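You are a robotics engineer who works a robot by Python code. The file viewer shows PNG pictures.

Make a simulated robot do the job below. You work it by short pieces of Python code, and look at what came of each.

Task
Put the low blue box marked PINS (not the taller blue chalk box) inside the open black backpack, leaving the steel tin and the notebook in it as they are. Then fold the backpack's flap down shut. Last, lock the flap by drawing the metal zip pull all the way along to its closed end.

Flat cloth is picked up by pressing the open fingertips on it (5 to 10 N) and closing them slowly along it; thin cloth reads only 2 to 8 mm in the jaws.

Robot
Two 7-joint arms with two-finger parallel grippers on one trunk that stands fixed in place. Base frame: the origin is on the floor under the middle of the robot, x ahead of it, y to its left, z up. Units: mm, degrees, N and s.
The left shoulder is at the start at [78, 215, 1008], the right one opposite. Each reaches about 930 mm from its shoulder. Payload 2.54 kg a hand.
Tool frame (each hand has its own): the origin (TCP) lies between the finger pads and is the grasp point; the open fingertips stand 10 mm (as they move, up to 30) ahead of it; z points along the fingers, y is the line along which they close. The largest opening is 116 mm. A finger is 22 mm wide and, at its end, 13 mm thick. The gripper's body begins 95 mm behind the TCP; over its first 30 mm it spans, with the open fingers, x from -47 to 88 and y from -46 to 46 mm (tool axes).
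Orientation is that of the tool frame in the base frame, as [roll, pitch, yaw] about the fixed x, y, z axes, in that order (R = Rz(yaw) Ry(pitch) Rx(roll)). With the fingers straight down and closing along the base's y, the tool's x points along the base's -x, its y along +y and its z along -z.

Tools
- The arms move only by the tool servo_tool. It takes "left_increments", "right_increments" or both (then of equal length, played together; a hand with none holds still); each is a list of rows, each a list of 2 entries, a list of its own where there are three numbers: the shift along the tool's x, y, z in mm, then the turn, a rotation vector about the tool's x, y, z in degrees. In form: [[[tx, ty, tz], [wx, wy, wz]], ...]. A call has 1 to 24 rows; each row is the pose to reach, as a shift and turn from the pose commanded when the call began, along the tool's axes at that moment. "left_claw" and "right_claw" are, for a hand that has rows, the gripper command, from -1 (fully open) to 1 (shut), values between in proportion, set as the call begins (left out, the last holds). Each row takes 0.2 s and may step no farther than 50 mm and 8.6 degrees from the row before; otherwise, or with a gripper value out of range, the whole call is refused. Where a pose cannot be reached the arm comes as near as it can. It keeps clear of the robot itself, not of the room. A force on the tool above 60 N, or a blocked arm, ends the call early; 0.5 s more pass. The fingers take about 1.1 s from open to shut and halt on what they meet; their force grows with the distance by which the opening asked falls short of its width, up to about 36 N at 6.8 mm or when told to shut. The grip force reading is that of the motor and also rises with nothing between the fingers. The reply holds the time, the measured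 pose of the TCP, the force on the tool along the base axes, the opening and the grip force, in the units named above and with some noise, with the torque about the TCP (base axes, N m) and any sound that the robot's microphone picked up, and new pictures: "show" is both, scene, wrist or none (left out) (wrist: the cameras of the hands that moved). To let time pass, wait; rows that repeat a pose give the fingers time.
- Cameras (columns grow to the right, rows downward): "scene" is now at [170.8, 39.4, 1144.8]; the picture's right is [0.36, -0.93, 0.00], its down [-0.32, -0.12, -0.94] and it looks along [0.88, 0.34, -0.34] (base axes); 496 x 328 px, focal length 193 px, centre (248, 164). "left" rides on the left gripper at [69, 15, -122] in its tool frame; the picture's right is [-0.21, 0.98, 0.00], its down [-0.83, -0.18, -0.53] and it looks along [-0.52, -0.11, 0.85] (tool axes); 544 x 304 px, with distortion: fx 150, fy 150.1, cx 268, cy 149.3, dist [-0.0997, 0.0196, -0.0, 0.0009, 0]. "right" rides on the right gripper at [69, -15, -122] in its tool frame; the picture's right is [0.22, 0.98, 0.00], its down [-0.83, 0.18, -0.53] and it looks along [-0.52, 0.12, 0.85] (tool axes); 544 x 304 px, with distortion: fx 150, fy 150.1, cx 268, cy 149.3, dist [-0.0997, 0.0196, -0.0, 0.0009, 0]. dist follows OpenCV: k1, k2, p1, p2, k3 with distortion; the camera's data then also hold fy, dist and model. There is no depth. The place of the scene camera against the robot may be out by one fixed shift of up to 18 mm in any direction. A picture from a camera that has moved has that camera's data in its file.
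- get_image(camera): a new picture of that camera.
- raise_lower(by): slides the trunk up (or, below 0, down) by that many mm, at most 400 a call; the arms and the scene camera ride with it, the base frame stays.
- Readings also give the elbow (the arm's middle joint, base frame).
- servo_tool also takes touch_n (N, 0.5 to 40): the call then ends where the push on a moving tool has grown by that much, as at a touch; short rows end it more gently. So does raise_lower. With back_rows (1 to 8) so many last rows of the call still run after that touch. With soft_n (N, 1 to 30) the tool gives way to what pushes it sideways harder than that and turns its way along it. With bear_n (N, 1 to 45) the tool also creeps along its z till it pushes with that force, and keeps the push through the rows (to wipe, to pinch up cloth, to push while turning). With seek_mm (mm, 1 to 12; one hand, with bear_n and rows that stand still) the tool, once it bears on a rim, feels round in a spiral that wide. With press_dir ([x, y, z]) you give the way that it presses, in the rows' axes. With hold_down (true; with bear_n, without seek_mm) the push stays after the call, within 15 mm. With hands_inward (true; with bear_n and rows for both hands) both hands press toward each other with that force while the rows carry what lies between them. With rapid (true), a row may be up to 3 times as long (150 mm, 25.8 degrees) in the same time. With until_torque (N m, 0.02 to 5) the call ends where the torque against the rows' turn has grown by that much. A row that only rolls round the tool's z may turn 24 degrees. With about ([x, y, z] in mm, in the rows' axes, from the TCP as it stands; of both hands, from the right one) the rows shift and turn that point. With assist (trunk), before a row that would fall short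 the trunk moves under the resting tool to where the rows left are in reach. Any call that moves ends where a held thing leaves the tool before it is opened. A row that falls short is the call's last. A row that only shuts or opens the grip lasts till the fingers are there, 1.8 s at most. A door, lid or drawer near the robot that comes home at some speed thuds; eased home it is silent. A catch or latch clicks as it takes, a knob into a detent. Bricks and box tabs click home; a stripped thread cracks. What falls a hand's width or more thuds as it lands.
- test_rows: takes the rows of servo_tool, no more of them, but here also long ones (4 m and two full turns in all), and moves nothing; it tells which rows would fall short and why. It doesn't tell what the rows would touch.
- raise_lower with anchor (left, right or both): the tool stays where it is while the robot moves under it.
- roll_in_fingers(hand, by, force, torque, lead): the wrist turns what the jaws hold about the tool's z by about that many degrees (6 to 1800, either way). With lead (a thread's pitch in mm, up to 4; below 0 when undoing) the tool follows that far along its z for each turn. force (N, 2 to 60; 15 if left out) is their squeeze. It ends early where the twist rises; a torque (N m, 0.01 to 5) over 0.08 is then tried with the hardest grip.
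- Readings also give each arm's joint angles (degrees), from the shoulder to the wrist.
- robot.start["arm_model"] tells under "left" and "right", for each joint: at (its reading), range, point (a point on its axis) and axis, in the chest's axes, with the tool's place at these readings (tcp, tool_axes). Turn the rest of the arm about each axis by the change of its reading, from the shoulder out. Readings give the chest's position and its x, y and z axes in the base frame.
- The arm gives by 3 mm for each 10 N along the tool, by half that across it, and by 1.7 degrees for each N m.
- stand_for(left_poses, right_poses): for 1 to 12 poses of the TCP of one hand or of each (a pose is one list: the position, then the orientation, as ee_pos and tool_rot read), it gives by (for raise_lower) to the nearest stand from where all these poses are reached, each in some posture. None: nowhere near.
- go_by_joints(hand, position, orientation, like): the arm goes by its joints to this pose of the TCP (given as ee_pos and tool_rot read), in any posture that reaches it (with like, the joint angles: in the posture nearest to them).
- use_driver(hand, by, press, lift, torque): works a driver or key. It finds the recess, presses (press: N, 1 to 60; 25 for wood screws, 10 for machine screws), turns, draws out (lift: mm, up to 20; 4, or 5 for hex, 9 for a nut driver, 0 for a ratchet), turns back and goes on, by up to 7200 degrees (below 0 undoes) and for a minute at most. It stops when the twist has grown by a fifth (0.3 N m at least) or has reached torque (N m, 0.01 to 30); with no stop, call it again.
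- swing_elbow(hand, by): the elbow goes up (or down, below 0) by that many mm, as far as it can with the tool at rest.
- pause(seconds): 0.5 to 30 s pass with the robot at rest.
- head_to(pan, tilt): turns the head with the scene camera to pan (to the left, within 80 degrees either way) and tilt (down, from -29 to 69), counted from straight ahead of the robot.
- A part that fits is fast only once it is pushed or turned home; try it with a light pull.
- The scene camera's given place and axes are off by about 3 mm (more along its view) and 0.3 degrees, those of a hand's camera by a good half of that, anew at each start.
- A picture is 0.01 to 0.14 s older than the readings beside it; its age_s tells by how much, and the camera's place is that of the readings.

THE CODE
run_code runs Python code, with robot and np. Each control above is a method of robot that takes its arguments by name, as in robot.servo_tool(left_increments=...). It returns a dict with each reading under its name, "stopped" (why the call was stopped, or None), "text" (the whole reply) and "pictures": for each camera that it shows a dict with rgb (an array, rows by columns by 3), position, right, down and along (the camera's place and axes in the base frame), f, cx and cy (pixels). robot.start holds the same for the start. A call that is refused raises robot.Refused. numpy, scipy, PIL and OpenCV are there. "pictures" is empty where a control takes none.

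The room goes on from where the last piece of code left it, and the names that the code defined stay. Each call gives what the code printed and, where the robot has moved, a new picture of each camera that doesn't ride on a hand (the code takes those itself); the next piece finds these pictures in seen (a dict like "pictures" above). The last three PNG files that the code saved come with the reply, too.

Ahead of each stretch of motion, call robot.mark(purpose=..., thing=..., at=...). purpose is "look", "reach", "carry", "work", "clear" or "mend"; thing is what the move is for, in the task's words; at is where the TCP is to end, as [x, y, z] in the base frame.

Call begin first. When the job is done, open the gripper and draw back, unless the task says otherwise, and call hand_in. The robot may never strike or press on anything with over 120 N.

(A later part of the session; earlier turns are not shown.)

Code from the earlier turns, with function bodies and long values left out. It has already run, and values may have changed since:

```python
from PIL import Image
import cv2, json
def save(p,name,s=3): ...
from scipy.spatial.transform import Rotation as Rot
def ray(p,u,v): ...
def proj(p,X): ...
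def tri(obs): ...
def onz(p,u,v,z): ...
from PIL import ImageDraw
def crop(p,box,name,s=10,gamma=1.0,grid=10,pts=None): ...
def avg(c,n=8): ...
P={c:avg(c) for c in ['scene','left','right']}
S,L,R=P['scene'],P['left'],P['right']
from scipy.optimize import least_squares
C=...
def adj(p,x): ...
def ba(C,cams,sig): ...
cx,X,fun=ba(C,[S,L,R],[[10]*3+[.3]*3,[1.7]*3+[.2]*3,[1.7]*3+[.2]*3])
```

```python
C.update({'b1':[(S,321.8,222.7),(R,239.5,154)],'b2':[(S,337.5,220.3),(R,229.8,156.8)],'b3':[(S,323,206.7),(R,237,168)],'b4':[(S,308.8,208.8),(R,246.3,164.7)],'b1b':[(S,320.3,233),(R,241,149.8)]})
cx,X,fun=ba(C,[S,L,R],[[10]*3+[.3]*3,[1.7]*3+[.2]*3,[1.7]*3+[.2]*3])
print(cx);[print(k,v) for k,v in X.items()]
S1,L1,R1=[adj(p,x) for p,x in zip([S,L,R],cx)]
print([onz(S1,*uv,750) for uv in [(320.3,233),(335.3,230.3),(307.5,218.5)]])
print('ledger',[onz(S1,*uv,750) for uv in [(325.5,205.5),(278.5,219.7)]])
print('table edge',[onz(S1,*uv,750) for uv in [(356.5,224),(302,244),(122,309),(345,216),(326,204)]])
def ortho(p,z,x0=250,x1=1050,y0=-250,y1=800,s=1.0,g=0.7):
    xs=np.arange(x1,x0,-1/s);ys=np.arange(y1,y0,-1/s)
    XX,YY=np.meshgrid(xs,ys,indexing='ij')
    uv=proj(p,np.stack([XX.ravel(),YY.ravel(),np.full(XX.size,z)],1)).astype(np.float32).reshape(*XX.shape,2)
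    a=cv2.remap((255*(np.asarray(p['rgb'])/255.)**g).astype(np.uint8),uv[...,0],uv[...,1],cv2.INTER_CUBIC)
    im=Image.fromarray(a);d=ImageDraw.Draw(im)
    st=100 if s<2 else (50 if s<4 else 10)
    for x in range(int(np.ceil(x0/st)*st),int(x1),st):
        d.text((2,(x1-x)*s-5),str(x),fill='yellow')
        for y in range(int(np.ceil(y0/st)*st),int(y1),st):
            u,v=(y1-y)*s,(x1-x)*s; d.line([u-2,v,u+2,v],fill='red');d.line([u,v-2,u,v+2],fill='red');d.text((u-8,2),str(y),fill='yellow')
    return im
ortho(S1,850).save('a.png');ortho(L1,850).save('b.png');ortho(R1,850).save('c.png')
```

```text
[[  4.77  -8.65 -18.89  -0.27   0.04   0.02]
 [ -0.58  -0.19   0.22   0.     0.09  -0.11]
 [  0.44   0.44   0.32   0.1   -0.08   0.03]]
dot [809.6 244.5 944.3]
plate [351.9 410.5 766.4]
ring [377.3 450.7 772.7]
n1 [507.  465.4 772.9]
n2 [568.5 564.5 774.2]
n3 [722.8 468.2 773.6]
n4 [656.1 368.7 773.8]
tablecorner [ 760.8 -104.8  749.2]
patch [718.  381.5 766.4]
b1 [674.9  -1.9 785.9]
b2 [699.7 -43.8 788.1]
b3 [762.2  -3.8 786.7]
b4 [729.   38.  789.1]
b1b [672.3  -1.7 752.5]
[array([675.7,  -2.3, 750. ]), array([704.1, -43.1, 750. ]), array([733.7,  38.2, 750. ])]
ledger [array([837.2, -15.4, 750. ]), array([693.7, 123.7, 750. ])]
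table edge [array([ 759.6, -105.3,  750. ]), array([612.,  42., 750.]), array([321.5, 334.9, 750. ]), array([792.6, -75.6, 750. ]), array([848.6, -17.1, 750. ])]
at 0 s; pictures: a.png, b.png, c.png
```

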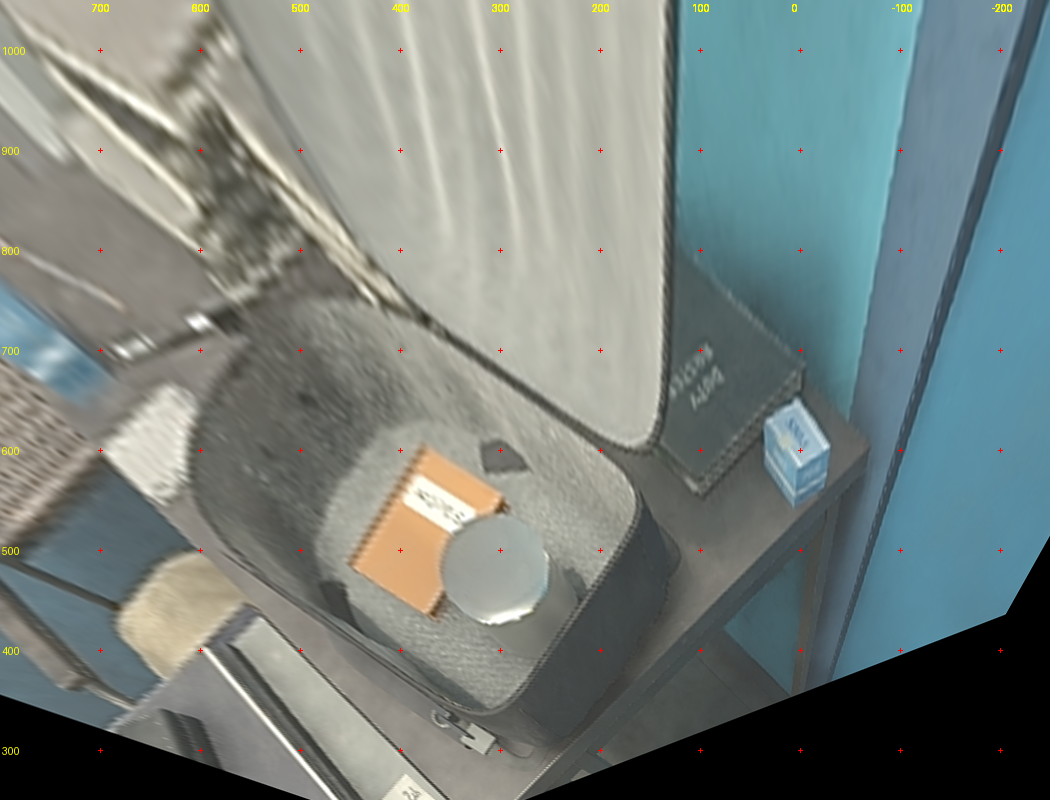

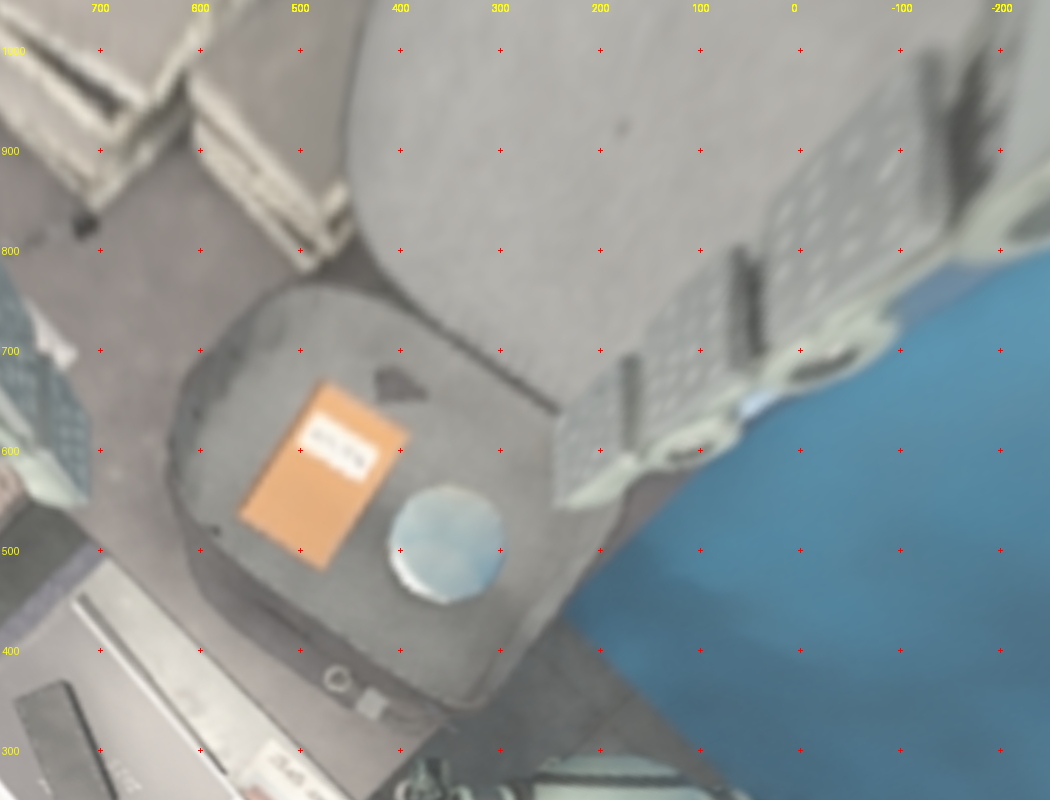

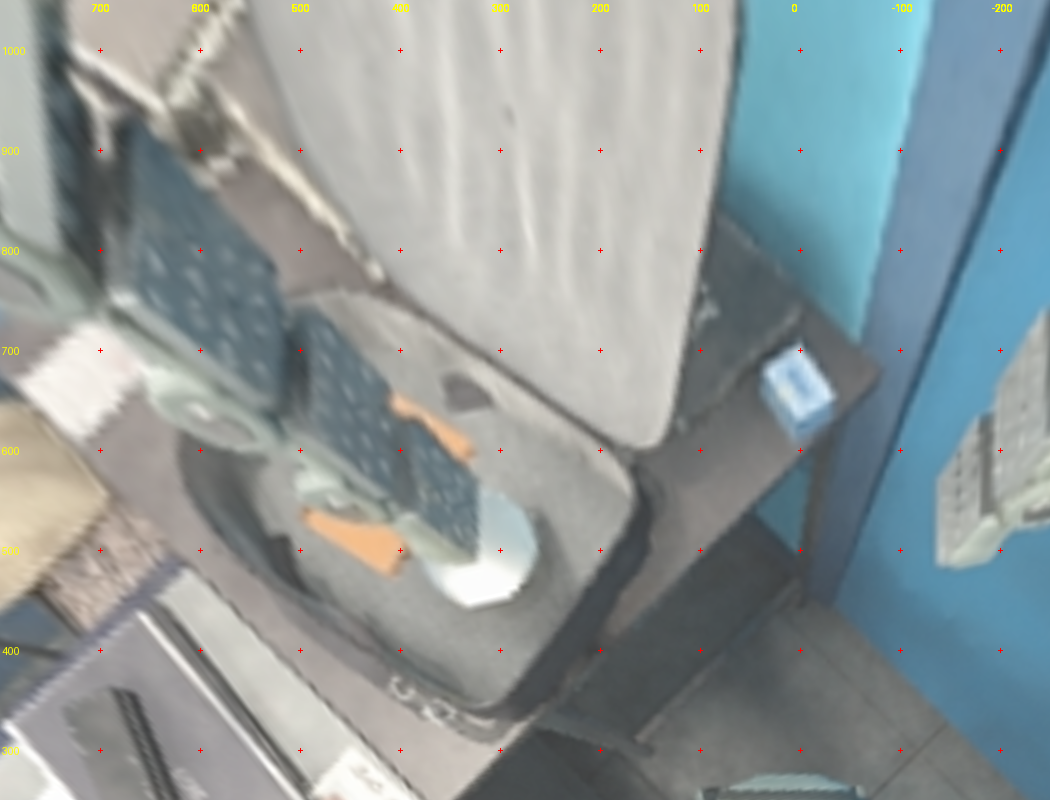

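```python
rimS=[(113,200),(113.5,220),(115,245),(118,258),(123,264),(131,266),(140,264.5),(160,256.5),(190,244),(220,232),(245,221.5),(251,217.5),(253,213),(251.5,208.5),(246,204),(235,194.5),(225,185.5),(214,176.5),(205,171.5),(195,168.7),(185,168),(170,169.5),(150,173.5),(135,179),(122,186),(115,193)]
flapS=[(250,203),(260,205.5),(268,203),(275,196),(290,167),(305,139),(315.5,119),(316,113),(312,107),(304,104),(280,102.3),(258,101.3),(245,103),(234,109),(224,120),(215,136),(209.5,150),(208.5,162),(211,171)]
for z in [835,842]:
    pts=np.array([onz(S1,u,v,z) for u,v in rimS])
    if z==835: crop(L1,(165,55,365,245),'a.png',6,0.8,10,proj(L1,pts))
    else: crop(L1,(165,55,365,245),'b.png',6,0.8,10,proj(L1,pts));crop(R1,(205,80,405,245),'c.png',6,0.8,10,proj(R1,pts))
print(pts)
```

```text
[[486.8 557.1 842. ]
 [423.  467.  842. ]
 [367.6 386.2 842. ]
 [346.9 350.1 842. ]
 [340.7 329.3 842. ]
 [342.7 312.4 842. ]
 [350.7 300.5 842. ]
 [377.3 281.1 842. ]
 [423.7 249.1 842. ]
 [477.2 210.4 842. ]
 [531.3 173.3 842. ]
 [551.2 165.4 842. ]
 [570.8 167.2 842. ]
 [588.6 177.8 842. ]
 [603.9 199.3 842. ]
 [641.3 249.5 842. ]
 [684.3 305.2 842. ]
 [735.3 376.3 842. ]
 [764.5 433.3 842. ]
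 [775.3 486.9 842. ]
 [767.  529.1 842. ]
 [731.7 573.7 842. ]
 [671.6 614.4 842. ]
 [614.4 623.4 842. ]
 [558.7 615.  842. ]
 [517.5 591.  842. ]]
at 0 s; pictures: a.png, b.png, c.png
```

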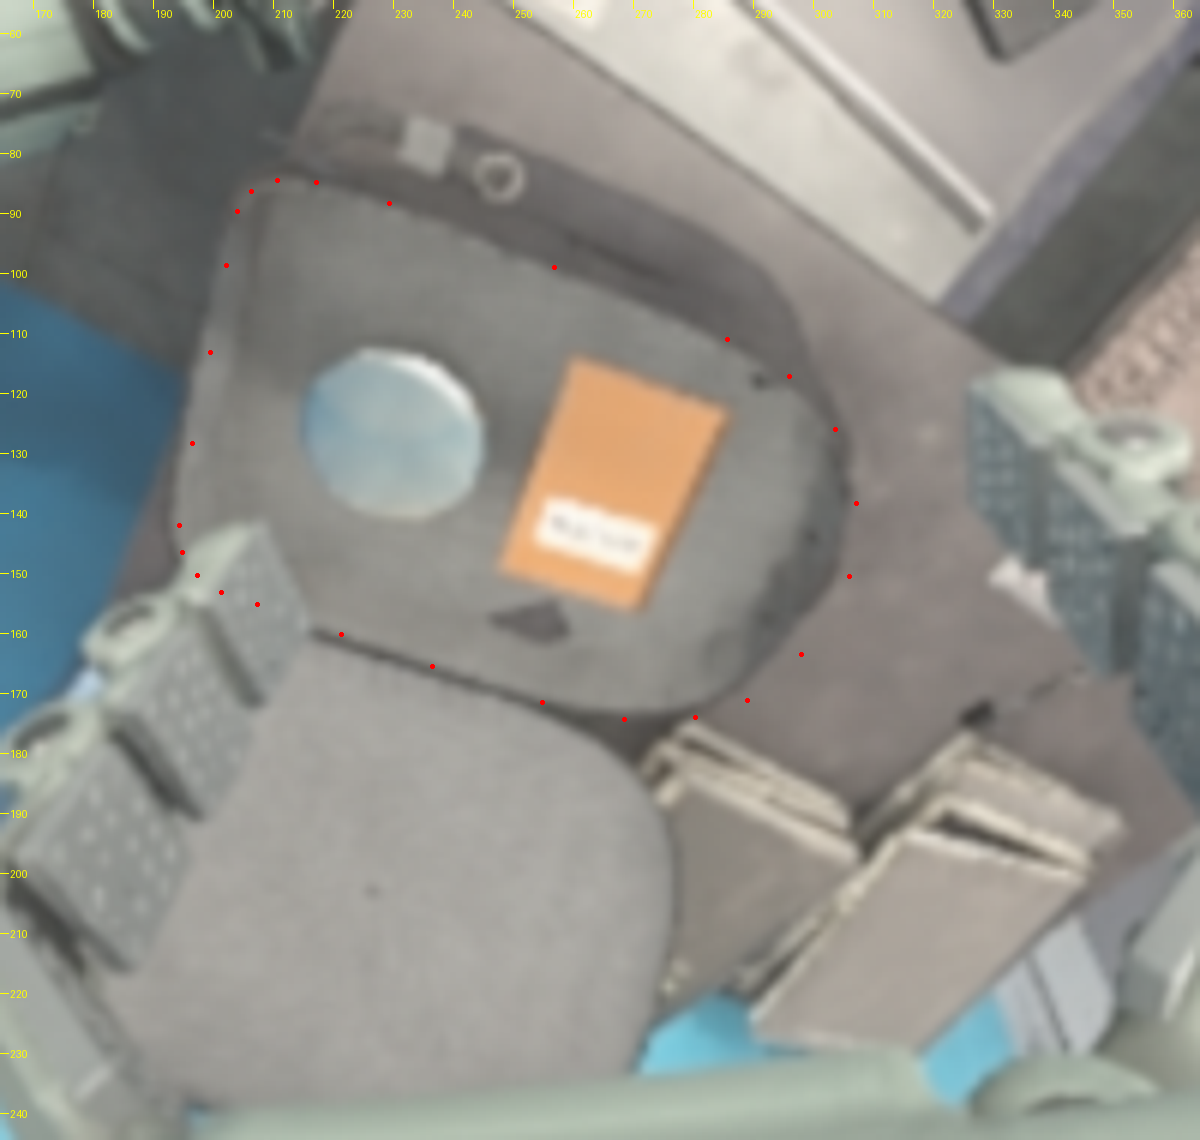

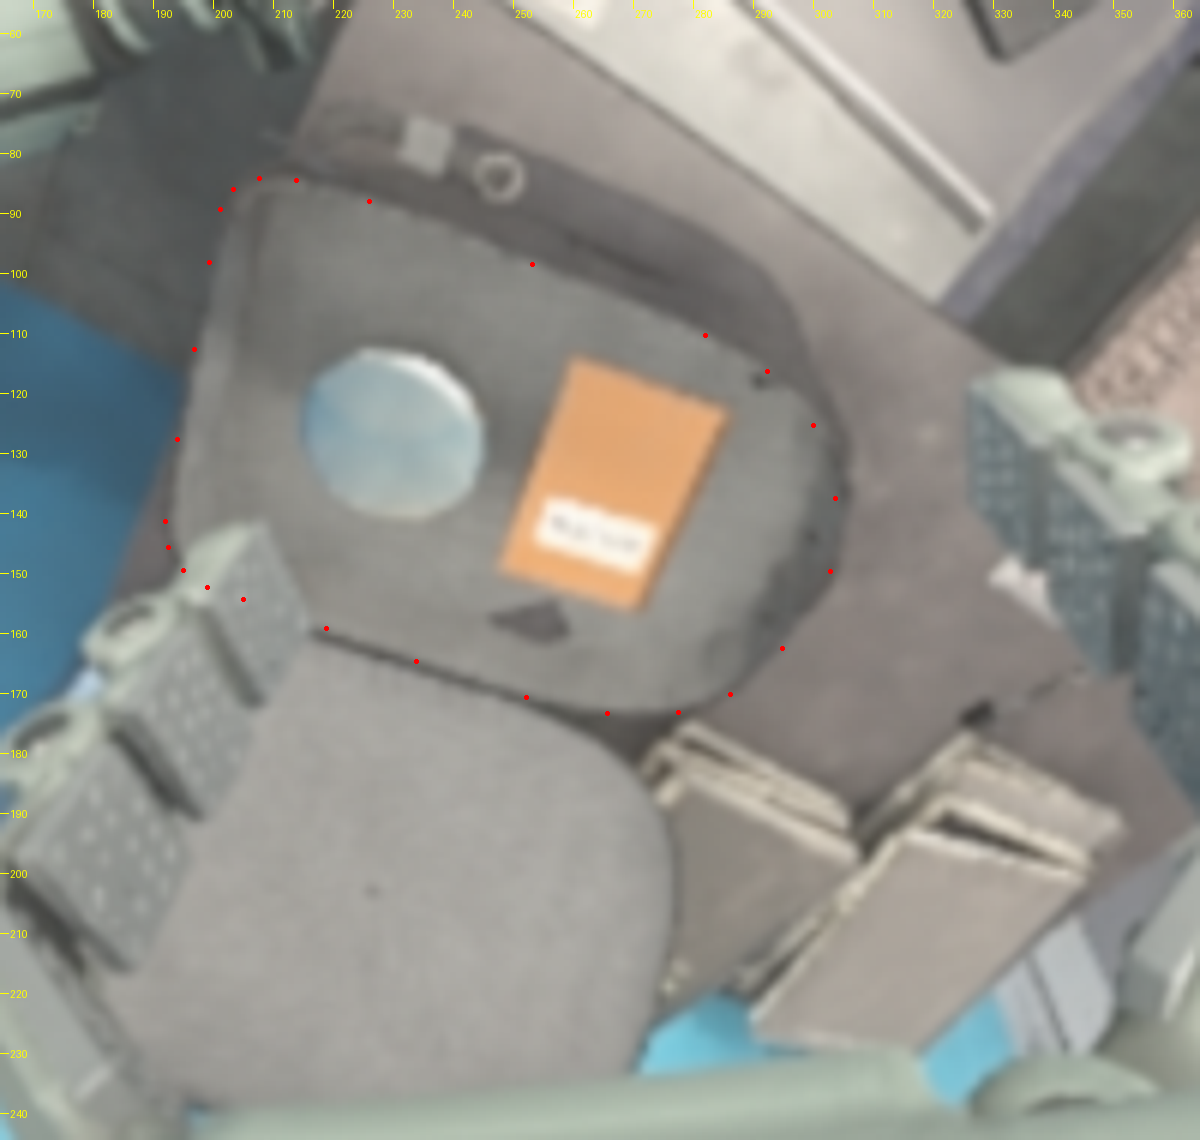

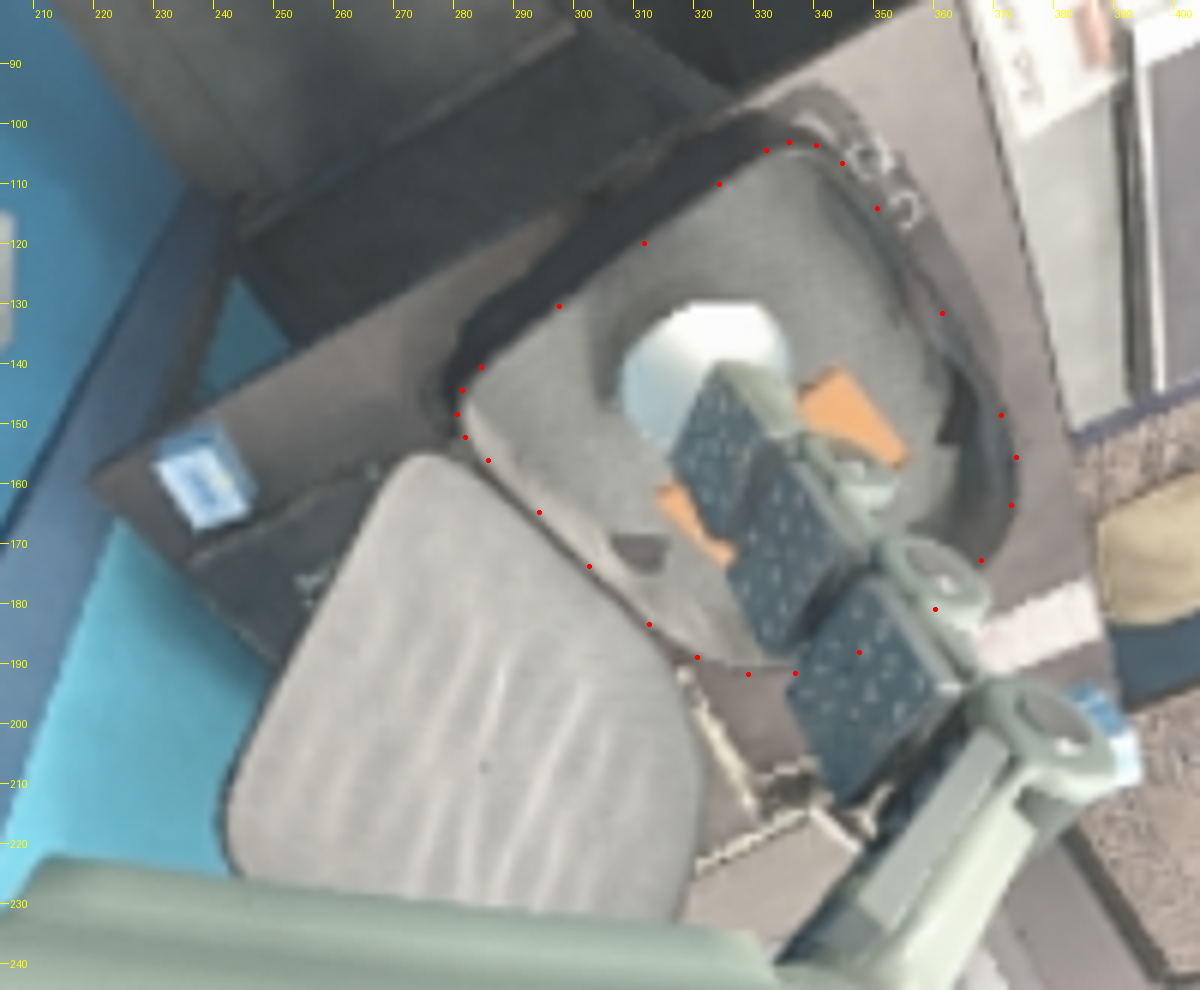

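```python
rim=np.array([onz(S1,u,v,840) for u,v in rimS])
a=np.radians(54.7);U=np.array([np.cos(a),np.sin(a),0]);V=np.array([-np.sin(a),np.cos(a),0]);Z=np.array([0,0,1.])
H0=rim[14:18].mean(0); 
loc=lambda X:np.stack([(np.array(X)-H0)@U,(np.array(X)-H0)@V,(np.array(X)-H0)@Z],-1)
print(H0);print(loc(rim))
def onplane(p,u,v,o,n):
    c,d=ray(p,u,v);return c+d*((o-c)@n)/(d@n)
for i,th in enumerate([130,137,144]):
    t=np.radians(th);e=np.cos(t)*V+np.sin(t)*Z;n=np.cross(U,e)
    f=np.array([onplane(S1,u,v,H0,n) for u,v in flapS])
    print(th,np.stack([(f-H0)@U,(f-H0)@e]).round(0), (X['dot']-H0)@n,(X['dot']-H0)@e,(X['dot']-H0)@U)
    crop(R1,(205,130,345,245),'abc'[i]+'.png',6,0.8,10,proj(R1,f))
print('door handle',tri([(L1,16,210),(R1,85,156)]),tri([(L1,85,171),(R1,141,122)]))
```

```text
[669.65 284.35 840.  ]
[[ 121.23  307.18    0.  ]
 [  10.11  307.17    0.  ]
 [ -88.63  305.75    0.  ]
 [-130.35  301.69    0.  ]
 [-151.05  294.76    0.  ]
 [-163.71  283.22    0.  ]
 [-168.88  269.76    0.  ]
 [-169.31  236.62    0.  ]
 [-168.63  179.76    0.  ]
 [-169.29  113.37    0.  ]
 [-168.32   47.28    0.  ]
 [-163.21   26.39    0.  ]
 [-150.3    11.27    0.  ]
 [-131.3     2.79    0.  ]
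 [-104.69    2.76    0.  ]
 [ -41.69    1.17    0.  ]
 [  29.11   -1.75    0.  ]
 [ 117.27   -2.18    0.  ]
 [ 181.09    6.85    0.  ]
 [ 231.48   29.3     0.  ]
 [ 261.29   60.57    0.  ]
 [ 277.36  115.57    0.  ]
 [ 275.86  188.64    0.  ]
 [ 250.    240.91    0.  ]
 [ 210.65  281.78    0.  ]
 [ 167.    301.73    0.  ]]
130 [[-114. -149. -168. -175. -167. -160. -154. -144. -119.  -85.   21.  145.  227.  282.  304.  290.  260.  209.  154.]
 [   7.   18.   35.   59.  143.  228.  291.  310.  328.  336.  338.  337.  325.  290.  227.  143.   77.   33.   11.]] 38.09385081421361 168.11851644568554 48.34809156777714
137 [[-113. -147. -164. -169. -151. -134. -120. -106.  -76.  -36.   82.  222.  309.  360.  366.  328.  279.  217.  156.]
 [   7.   18.   35.   60.  148.  243.  318.  340.  362.  373.  375.  374.  359.  316.  243.  149.   79.   33.   11.]] 17.32141181336319 171.50785910431537 48.34809156777714
144 [[-112. -145. -160. -162. -134. -104.  -78.  -59.  -22.   26.  160.  318.  413.  455.  438.  368.  299.  225.  158.]
 [   7.   18.   36.   61.  156.  265.  355.  383.  412.  426.  428.  426.  407.  353.  264.  157.   81.   34.   11.]] -3.7092495415172846 172.34041461477503 48.34809156777714
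door handle (array([ 528.1, -345.9, 1108.2]), [[-1.2, 1.6], [1.2, -1.8]]) (array([ 519.5, -336.9,  926. ]), [[0.0, -0.1], [-0.0, 0.2]])
at 0 s; pictures: a.png, b.png, c.png
```

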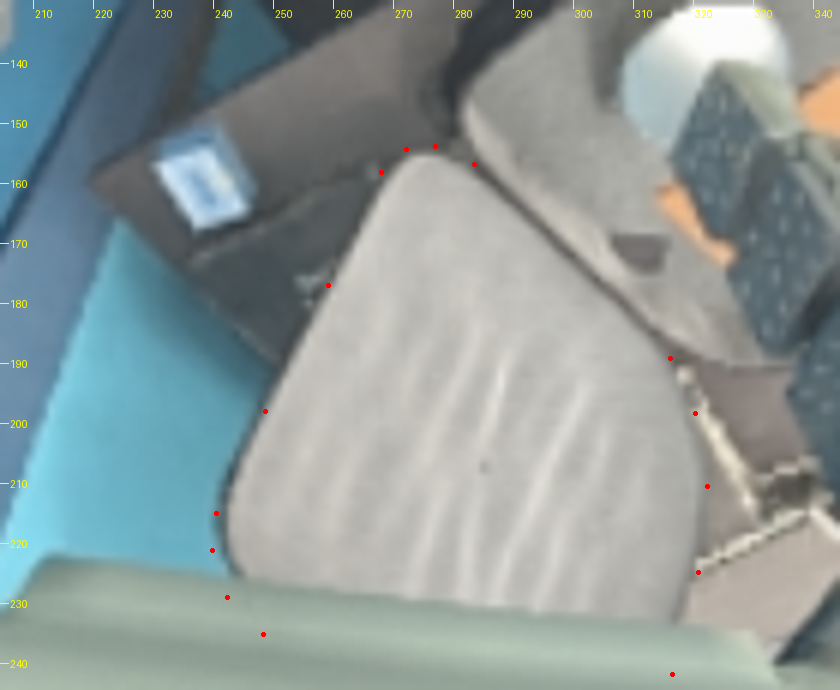

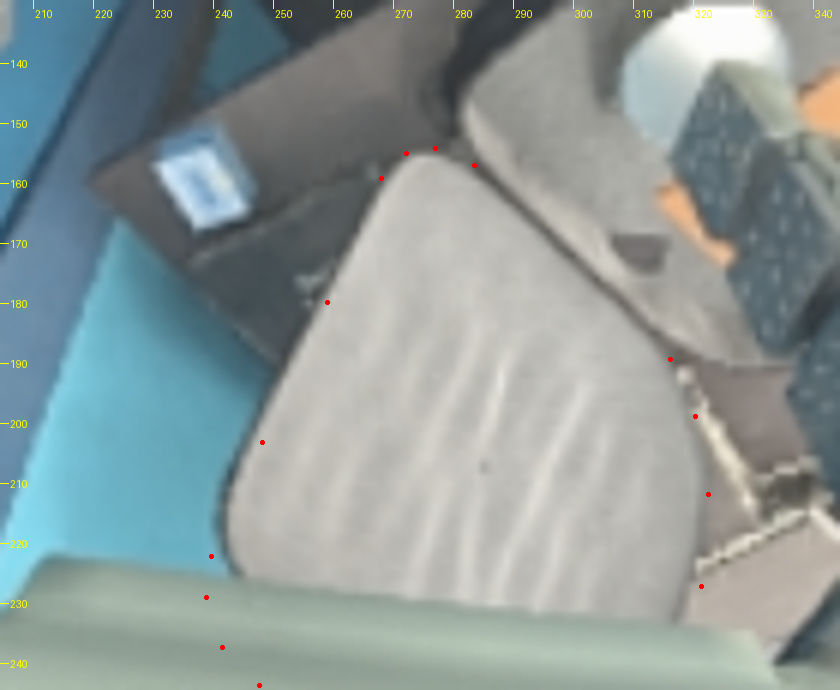

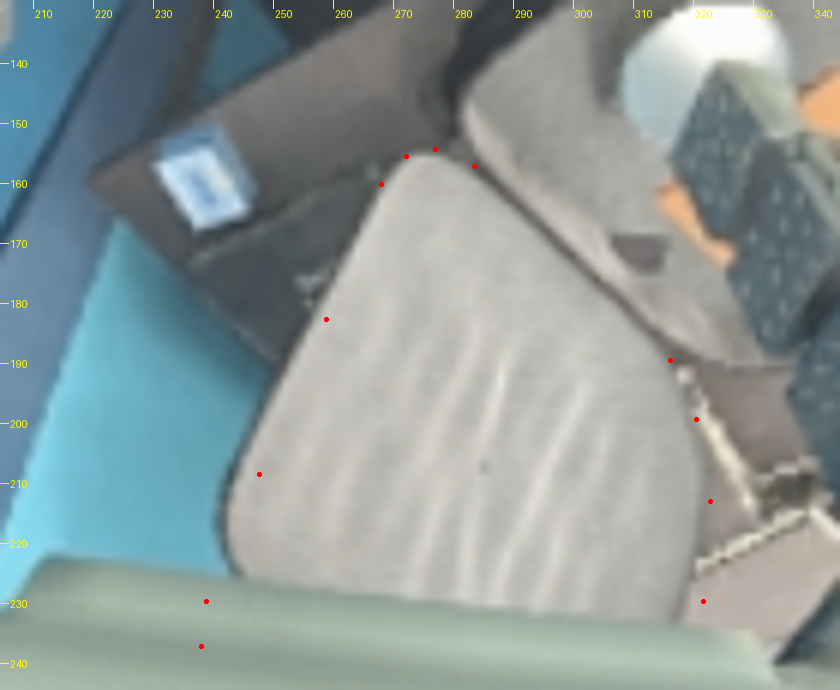

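```python
def enh(p,box,name,s=20,grid=5,pts=None,lo=1,hi=97):
    q=dict(p);a=np.asarray(p['rgb']).astype(float);sub=a[box[1]:box[3],box[0]:box[2]]
    l,h=np.percentile(sub,lo),np.percentile(sub,hi);q['rgb']=np.clip((a-l)/(h-l),0,1)*255
    crop(q,box,name,s,1,grid,pts)
for c,p in zip(['scene','left','right'],[S1,L1,R1]): p['rgb']=avg(c,24)['rgb']
enh(S1,(92,185,132,290),'a.png',12,5,hi=90)
enh(L1,(195,62,245,102),'b.png',22,hi=90)
enh(R1,(320,85,370,125),'c.png',22,hi=90)
```

```text
at 0 s; pictures: a.png, b.png, c.png
```

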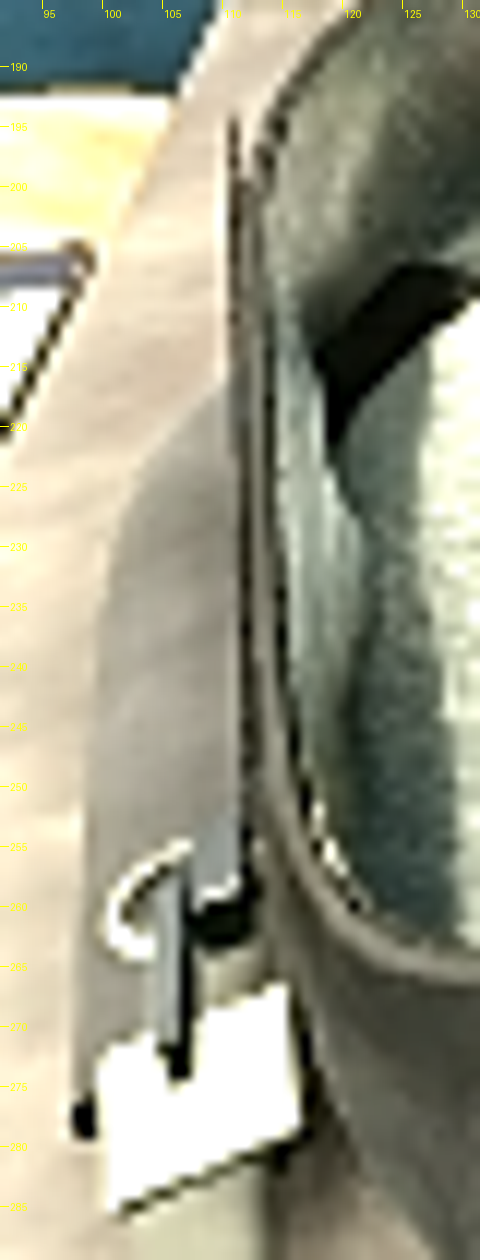

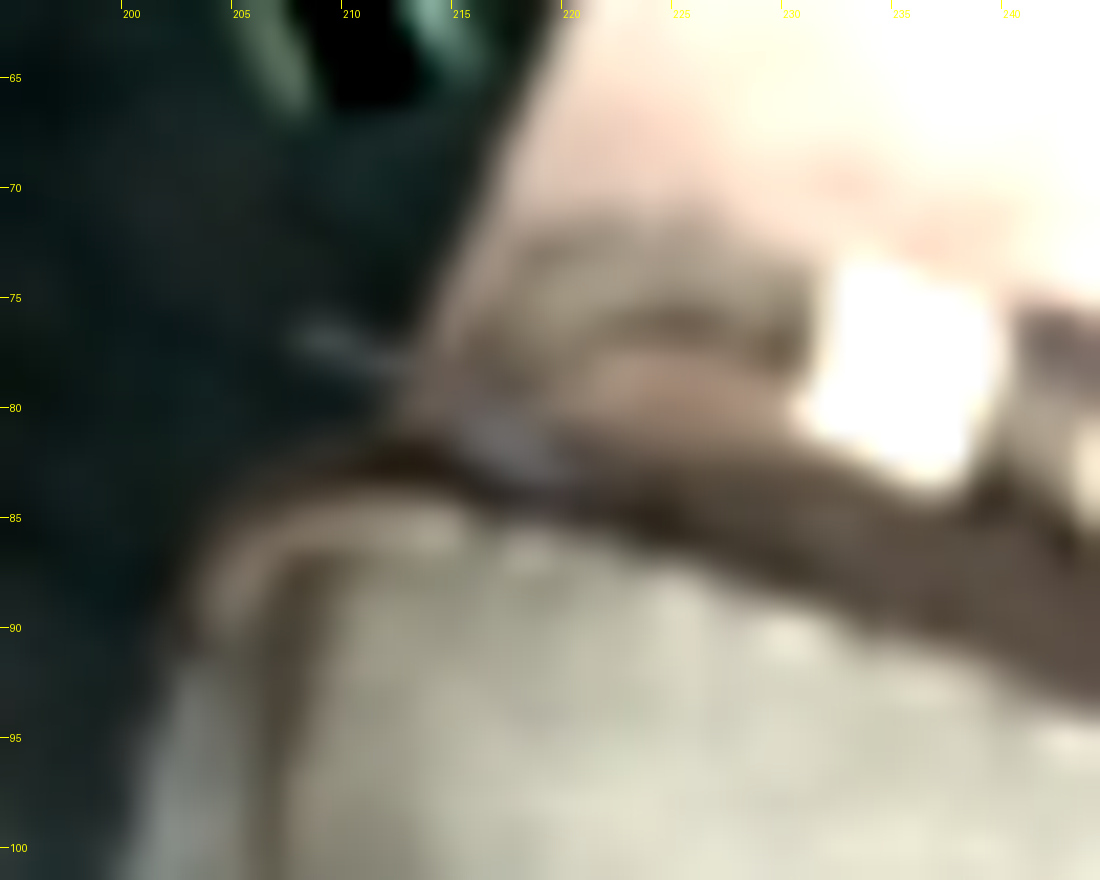

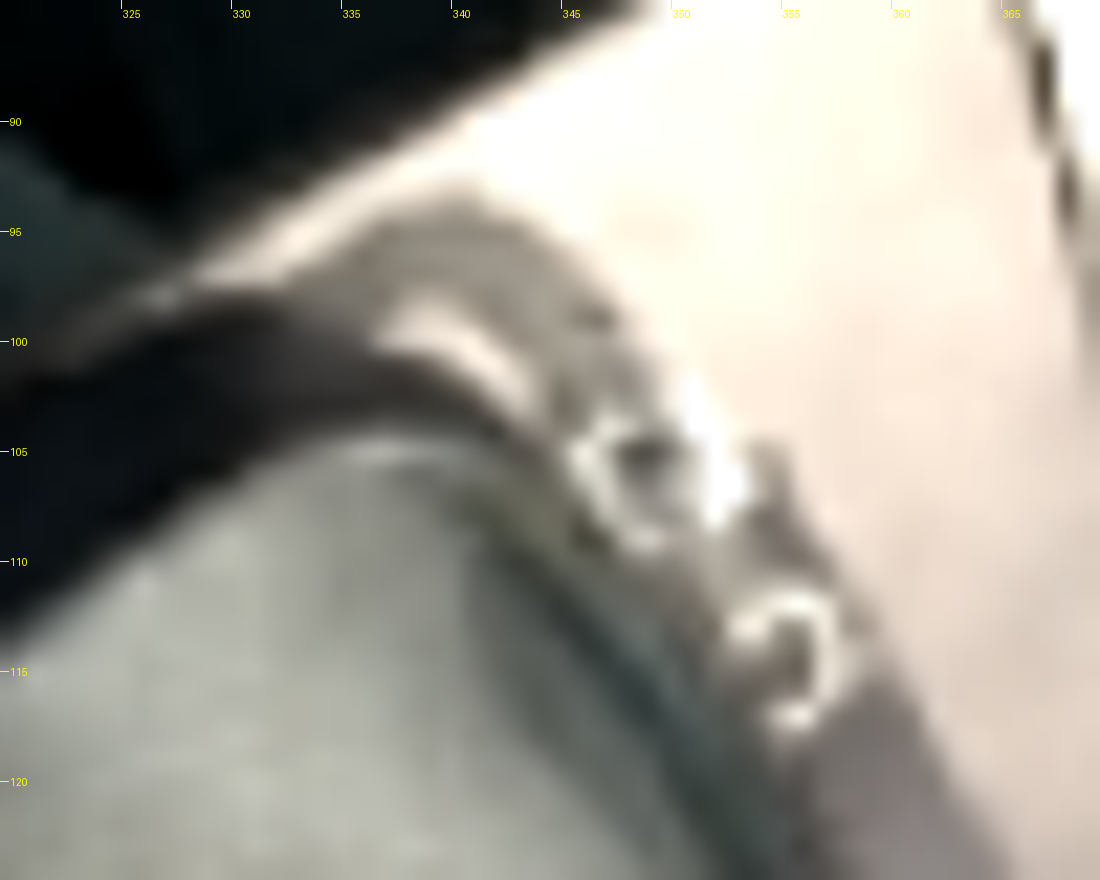

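```python
for n,o in {'tip':[(S1,106,273),(L1,208,76.5),(R1,346.5,99)],'slider':[(S1,109.5,258),(L1,217.5,82),(R1,349.3,106.5)],'root':[(S1,106.3,257),(L1,216.5,79.3)]}.items():
    x=tri(o);print(n,x,loc(x[0]))
print('track end',loc(onz(S1,111,194.5,838)),loc(onz(S1,111.8,250,838)))
print('tin',tri([(S1,184.5,219),(L1,230,127)]))
print('notebook',loc([X[k] for k in ['n1','n2','n3','n4']]))
print('wall',[ (lambda q:(q,q[0]-q[1]))(tri(o)[0]) for o in [[(S1,345,216),(R1,223.7,165.3)]]])
AM=robot.start['arm_model']
def fk(side,q,chest):
    m=AM[side];Rm=np.eye(3);t=np.zeros(3);pts=[]
    for i in range(7):
        p=np.array(m['point'][i]);ax=np.array(m['axis'][i]);ax=ax/np.linalg.norm(ax)
        pts.append(Rm@p+t+chest)
        r=Rot.from_rotvec(ax*np.radians(q[i]-m['at'][i])).as_matrix()
        t=t+Rm@(p-r@p);Rm=Rm@r
    return Rm@np.array(m['tcp'])+t+chest,Rm@np.array(m['tool_axes']).T,np.array(pts)
def ik(side,pos,Rt,q0,chest,w=0.02):
    rg=np.array(AM[side]['range']);q0=np.clip(q0,rg[:,0]+.01,rg[:,1]-.01)
    def f(q):
        p,Rm,_=fk(side,q,chest);return np.concatenate([p-pos,200*Rot.from_matrix(Rm@Rt.T).as_rotvec(),w*(q-q0)])
    s=least_squares(f,q0,bounds=(rg[:,0],rg[:,1]));return s.x,np.linalg.norm(s.fun[:6])
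print(fk('right',robot.start['right_joint angles'],np.array(robot.start['chest position'])))
ortho(L1,765,300,800,130,650,2).save('a.png');ortho(R1,765,300,800,130,650,2).save('b.png');ortho(S1,765,300,800,130,650,2).save('c.png')
```

```text
tip (array([318.4, 340.9, 842.2]), [[-0.2, -0.9], [0.2, 0.1], [-0.4, -0.4]]) [-156.82  319.35    2.2 ]
slider (array([341.8, 365.2, 842.1]), [[0.0, -0.4], [0.1, -0.1], [-0.2, -0.0]]) [-123.47  314.29    2.1 ]
root (array([335.1, 365.7, 847.8]), [[-1.4, 0.9], [-0.0, 0.7]]) [-126.93  320.05    7.8 ]
track end [167.01 312.27  -2.  ] [-98.11 311.53  -2.  ]
tin (array([517.9, 340.6, 813.6]), [[-0.2, 0.2], [-0.0, 0.1]])
notebook [[ 53.77 237.37 -67.1 ]
 [170.19 244.44 -65.8 ]
 [180.76  62.86 -66.4 ]
 [ 61.01  59.8  -66.2 ]]
wall [(array([789.6, -77.1, 751.9]), np.float64(866.7))]
(array([ 328.28,   58.1 , 1249.97]), array([[-1.,  0., -0.],
       [ 0.,  1.,  0.],
       [ 0.,  0., -1.]]), array([[  78.  , -151.1 , 1009.  ],
       [  78.  , -215.5 , 1009.  ],
       [ 123.37, -224.66, 1103.27],
       [ 231.12, -226.08, 1324.2 ],
       [ 267.12, -142.03, 1386.43],
       [ 328.8 ,   57.76, 1484.97],
       [ 328.63,   57.9 , 1429.97]]))
at 0 s; pictures: a.png, b.png, c.png
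```

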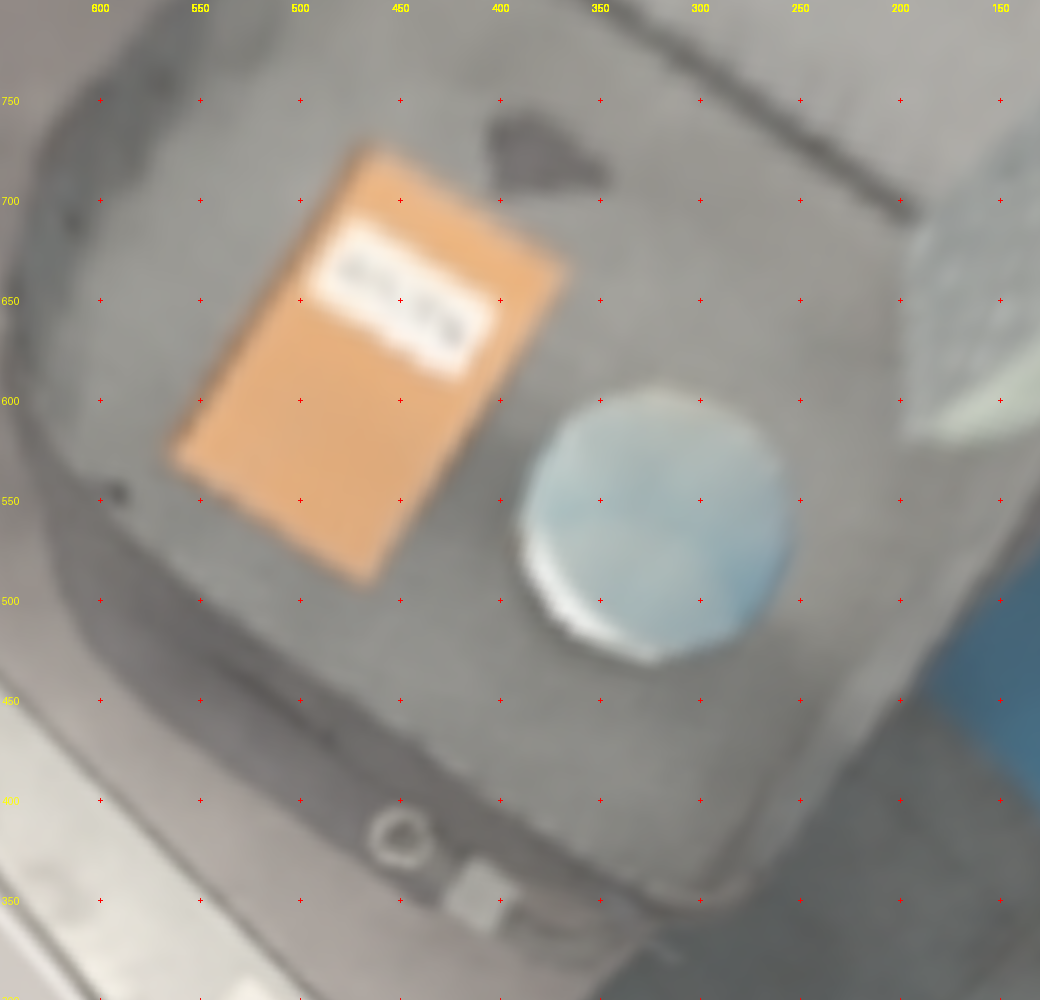

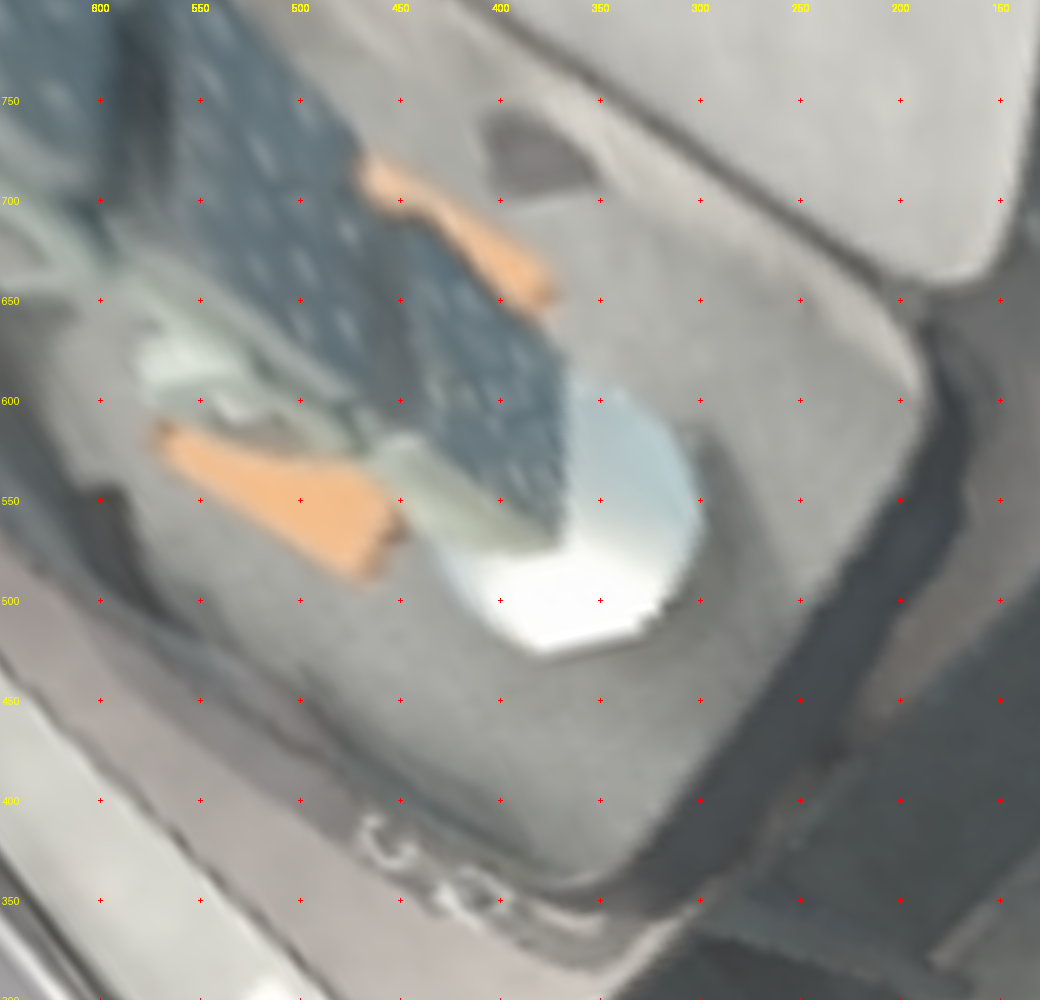

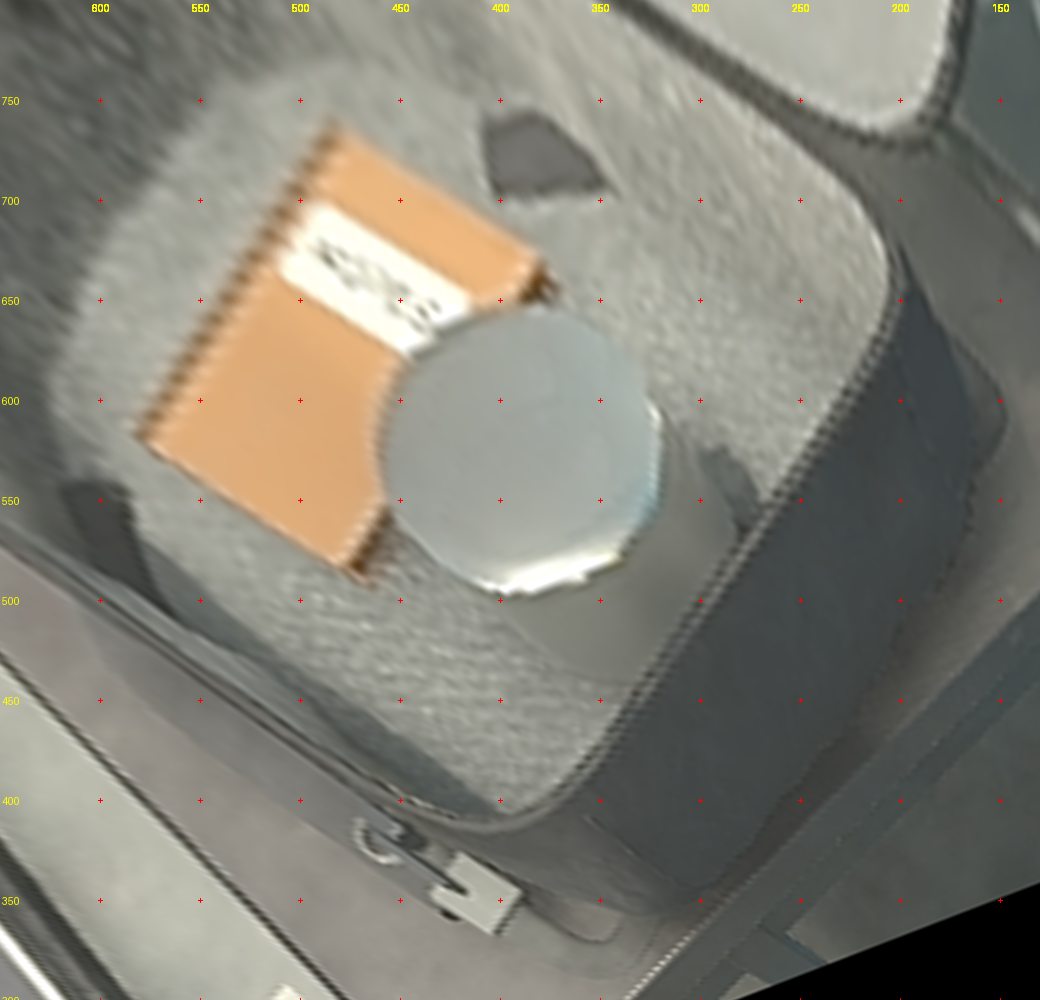

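```python
from scipy.interpolate import CubicSpline,PchipInterpolator
from scipy.spatial.transform import RotationSpline,Slerp
def RM(e):return Rot.from_euler('xyz',e,degrees=True).as_matrix()
def EU(Rm):return Rot.from_matrix(Rm).as_euler('xyz',degrees=True)
last=robot.start
cmd={s:(np.array(last[s+'_ee_pos'],float),RM(last[s+'_tool_rot'])) for s in ['left','right']}
def W(u,v,z):return H0+u*U+v*V+(z-840)*Z
def tool(yaw,tilt):
    d=np.array([np.cos(np.radians(yaw)),np.sin(np.radians(yaw)),0]);t=np.radians(tilt)
    z=d*np.sin(t)-Z*np.cos(t);y=np.cross(Z,d);return np.stack([np.cross(y,z),y,z],1)
def path(start,wps,step=38,astep=7,n=None,ramp=0.22):
    ps=np.array([start[0]]+[w[0] for w in wps],float);Rs=Rot.from_matrix([start[1]]+[w[1] for w in wps])
    d=np.maximum(np.linalg.norm(np.diff(ps,axis=0),axis=1)/step,np.degrees((Rs[:-1].inv()*Rs[1:]).magnitude())/astep)+1e-6
    s=np.concatenate([[0],np.cumsum(d)])
    if n is None:n=max(2,int(np.ceil(s[-1]/(1-ramp))))
    t=(np.arange(n)+.5)/n;v=np.minimum(1,np.minimum(t,1-t)/ramp);ss=np.minimum(np.cumsum(v)/v.sum()*s[-1],s[-1])
    cs=CubicSpline(s,ps,bc_type='natural');rs=Slerp(s,Rs)
    return [(cs(x),rs(x).as_matrix()) for x in ss]
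def rows(side,poses):
    p0,R0=cmd[side]
    return [[(R0.T@(p-p0)).round(3).tolist(),np.degrees(Rot.from_matrix(R0.T@Rm).as_rotvec()).round(3).tolist()] for p,Rm in poses]
def rep(r,sides):
    print('t',r['t'],'stopped',r['stopped'],[l for l in r['text'].split('\n') if 'sound' in l or 'short' in l or 'heard' in l])
    for s in sides:
        print(s,'pos',r[s+'_ee_pos'],'loc',loc(r[s+'_ee_pos']).round(1),'rot',r[s+'_tool_rot'],'F',r[s+'_force'],'T',r[s+'_ft_torque'],'w',r[s+'_grip_width'],r[s+'_grip_force'],'q',r[s+'_joint angles'],'el',r[s+'_elbow'],'err',(np.array(r[s+'_ee_pos'])-cmd[s][0]).round(1))
def go(left=None,right=None,**kw):
    global last
    d={s:p for s,p in [('left',left),('right',right)] if p is not None}
    r=robot.servo_tool(**{s+'_increments':rows(s,p) for s,p in d.items()},**kw);last=r
    for s,p in d.items():
        cmd[s]=p[-1] if not r['stopped'] else (np.array(r[s+'_ee_pos'],float),RM(r[s+'_tool_rot']))
    rep(r,d);return r
def claw(w):return float(1-2*w/116)
def sim(side,poses,q=None,every=3):
    q=np.array(last[side+'_joint angles'] if q is None else q,float);ch=np.array(last['chest position'])
    for i,(p,Rm) in enumerate(poses):
        q,e=ik(side,p,Rm,q,ch)
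        if i%every==0 or i==len(poses)-1:
            pts=fk(side,q,ch)[2];print(i,p.round(0),'q',q.round(0),'e %.1f'%e,'elbow',pts[3].round(0),'wrist',pts[5].round(0))
    return q
Rg=tool(34.5,15);bc=np.array([717.5,-2.8,772]);G=bc-15*Rg[:,2]
pre=G-100*Rg[:,2]
p1=path(cmd['right'],[(np.array([560,-45,1070.]),tool(24,11)),(pre,Rg)])
print(len(p1));q=sim('right',p1)
print(robot.test_rows(right_increments=rows('right',p1))['text'])
Rp=tool(-45,15);Pl=W(-88,57,786)-15*Rp[:,2]
p2=path((G,Rg),[(G-90*Rg[:,2],Rg),(np.array([570,30,925.]),tool(5,15)),(np.array([530,170,925.]),tool(-30,15)),(Pl+[0,0,100],Rp)])
q=sim('right',p2+[(Pl,Rp)],q)
print(robot.test_rows(right_increments=rows('right',p1[::3]+[(G,Rg)]+p2[::2]+[(Pl,Rp)]))['text'])
crop(L1,(100,0,235,100),'a.png',8,0.8)
```

```text
19
0 [ 333.   56. 1247.] q [ 154.    5.  -94.   66.  -29.  115. -108.] e 0.0 elbow [ 233. -229. 1323.] wrist [ 333.   56. 1482.]
3 [ 385.   26. 1213.] q [ 149.   11.  -95.   72.  -37.  110. -116.] e 0.0 elbow [ 257. -263. 1307.] wrist [ 375.   24. 1448.]
6 [ 469.  -17. 1153.] q [ 141.   18.  -98.   79.  -48.  103. -131.] e 0.0 elbow [ 292. -307. 1271.] wrist [ 444.  -25. 1387.]
9 [ 546.  -43. 1085.] q [ 133.   23. -101.   81.  -58.   94. -145.] e 0.0 elbow [ 322. -332. 1232.] wrist [ 508.  -59. 1316.]
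12 [ 614.  -44. 1003.] q [ 124.   22. -104.   79.  -65.   84. -154.] e 0.0 elbow [ 356. -330. 1189.] wrist [ 569.  -68. 1232.]
15 [672. -28. 917.] q [ 114.   18. -107.   72.  -70.   75. -162.] e 0.0 elbow [ 390. -307. 1141.] wrist [ 623.  -59. 1144.]
18 [693. -20. 883.] q [ 110.   16. -108.   67.  -71.   72. -166.] e 0.0 elbow [ 401. -294. 1120.] wrist [ 643.  -54. 1110.]
every row is in reach
0 [714.  -6. 792.] q [ 102.   12. -110.   62.  -75.   65. -167.] e 0.0 elbow [ 418. -271. 1072.] wrist [ 664.  -41. 1019.]
3 [701. -18. 863.] q [ 108.   15. -108.   66.  -72.   71. -167.] e 0.0 elbow [ 406. -288. 1109.] wrist [ 651.  -52. 1090.]
6 [620.   1. 917.] q [ 119.   17. -110.   84.  -72.   73. -134.] e 0.0 elbow [ 378. -301. 1170.] wrist [ 562.  -16. 1144.]
9 [540.  63. 930.] q [ 127.    8. -110.   91.  -68.   76. -100.] e 0.0 elbow [ 361. -246. 1213.] wrist [ 479.   68. 1157.]
12 [525. 150. 929.] q [ 127.   -9. -110.   74.  -62.   81.  -79.] e 0.0 elbow [ 355. -139. 1209.] wrist [ 470.  177. 1156.]
15 [560. 232. 906.] q [106. -23. -90.  48. -89.  98. -69.] e 13.1 elbow [ 380.  -60. 1097.] wrist [ 507.  254. 1133.]
18 [570. 248. 800.] q [  93.  -23.  -90.   49. -101.   93.  -64.] e 23.3 elbow [ 392.  -60. 1023.] wrist [ 513.  258. 1028.]
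right hand would fall short: row 17, 18 (row 17: joint 2 at its end (1 is at the shoulder); short by 34.0 mm and 5.0 degrees; no clear posture reaches the last pose from here; it does with the tool turned by [15.0, 0.0, 3.0] degrees about the base axes; with assist the robot looks for a place from which the rows are in reach)
at 0 s; pictures: scene, a.png
```

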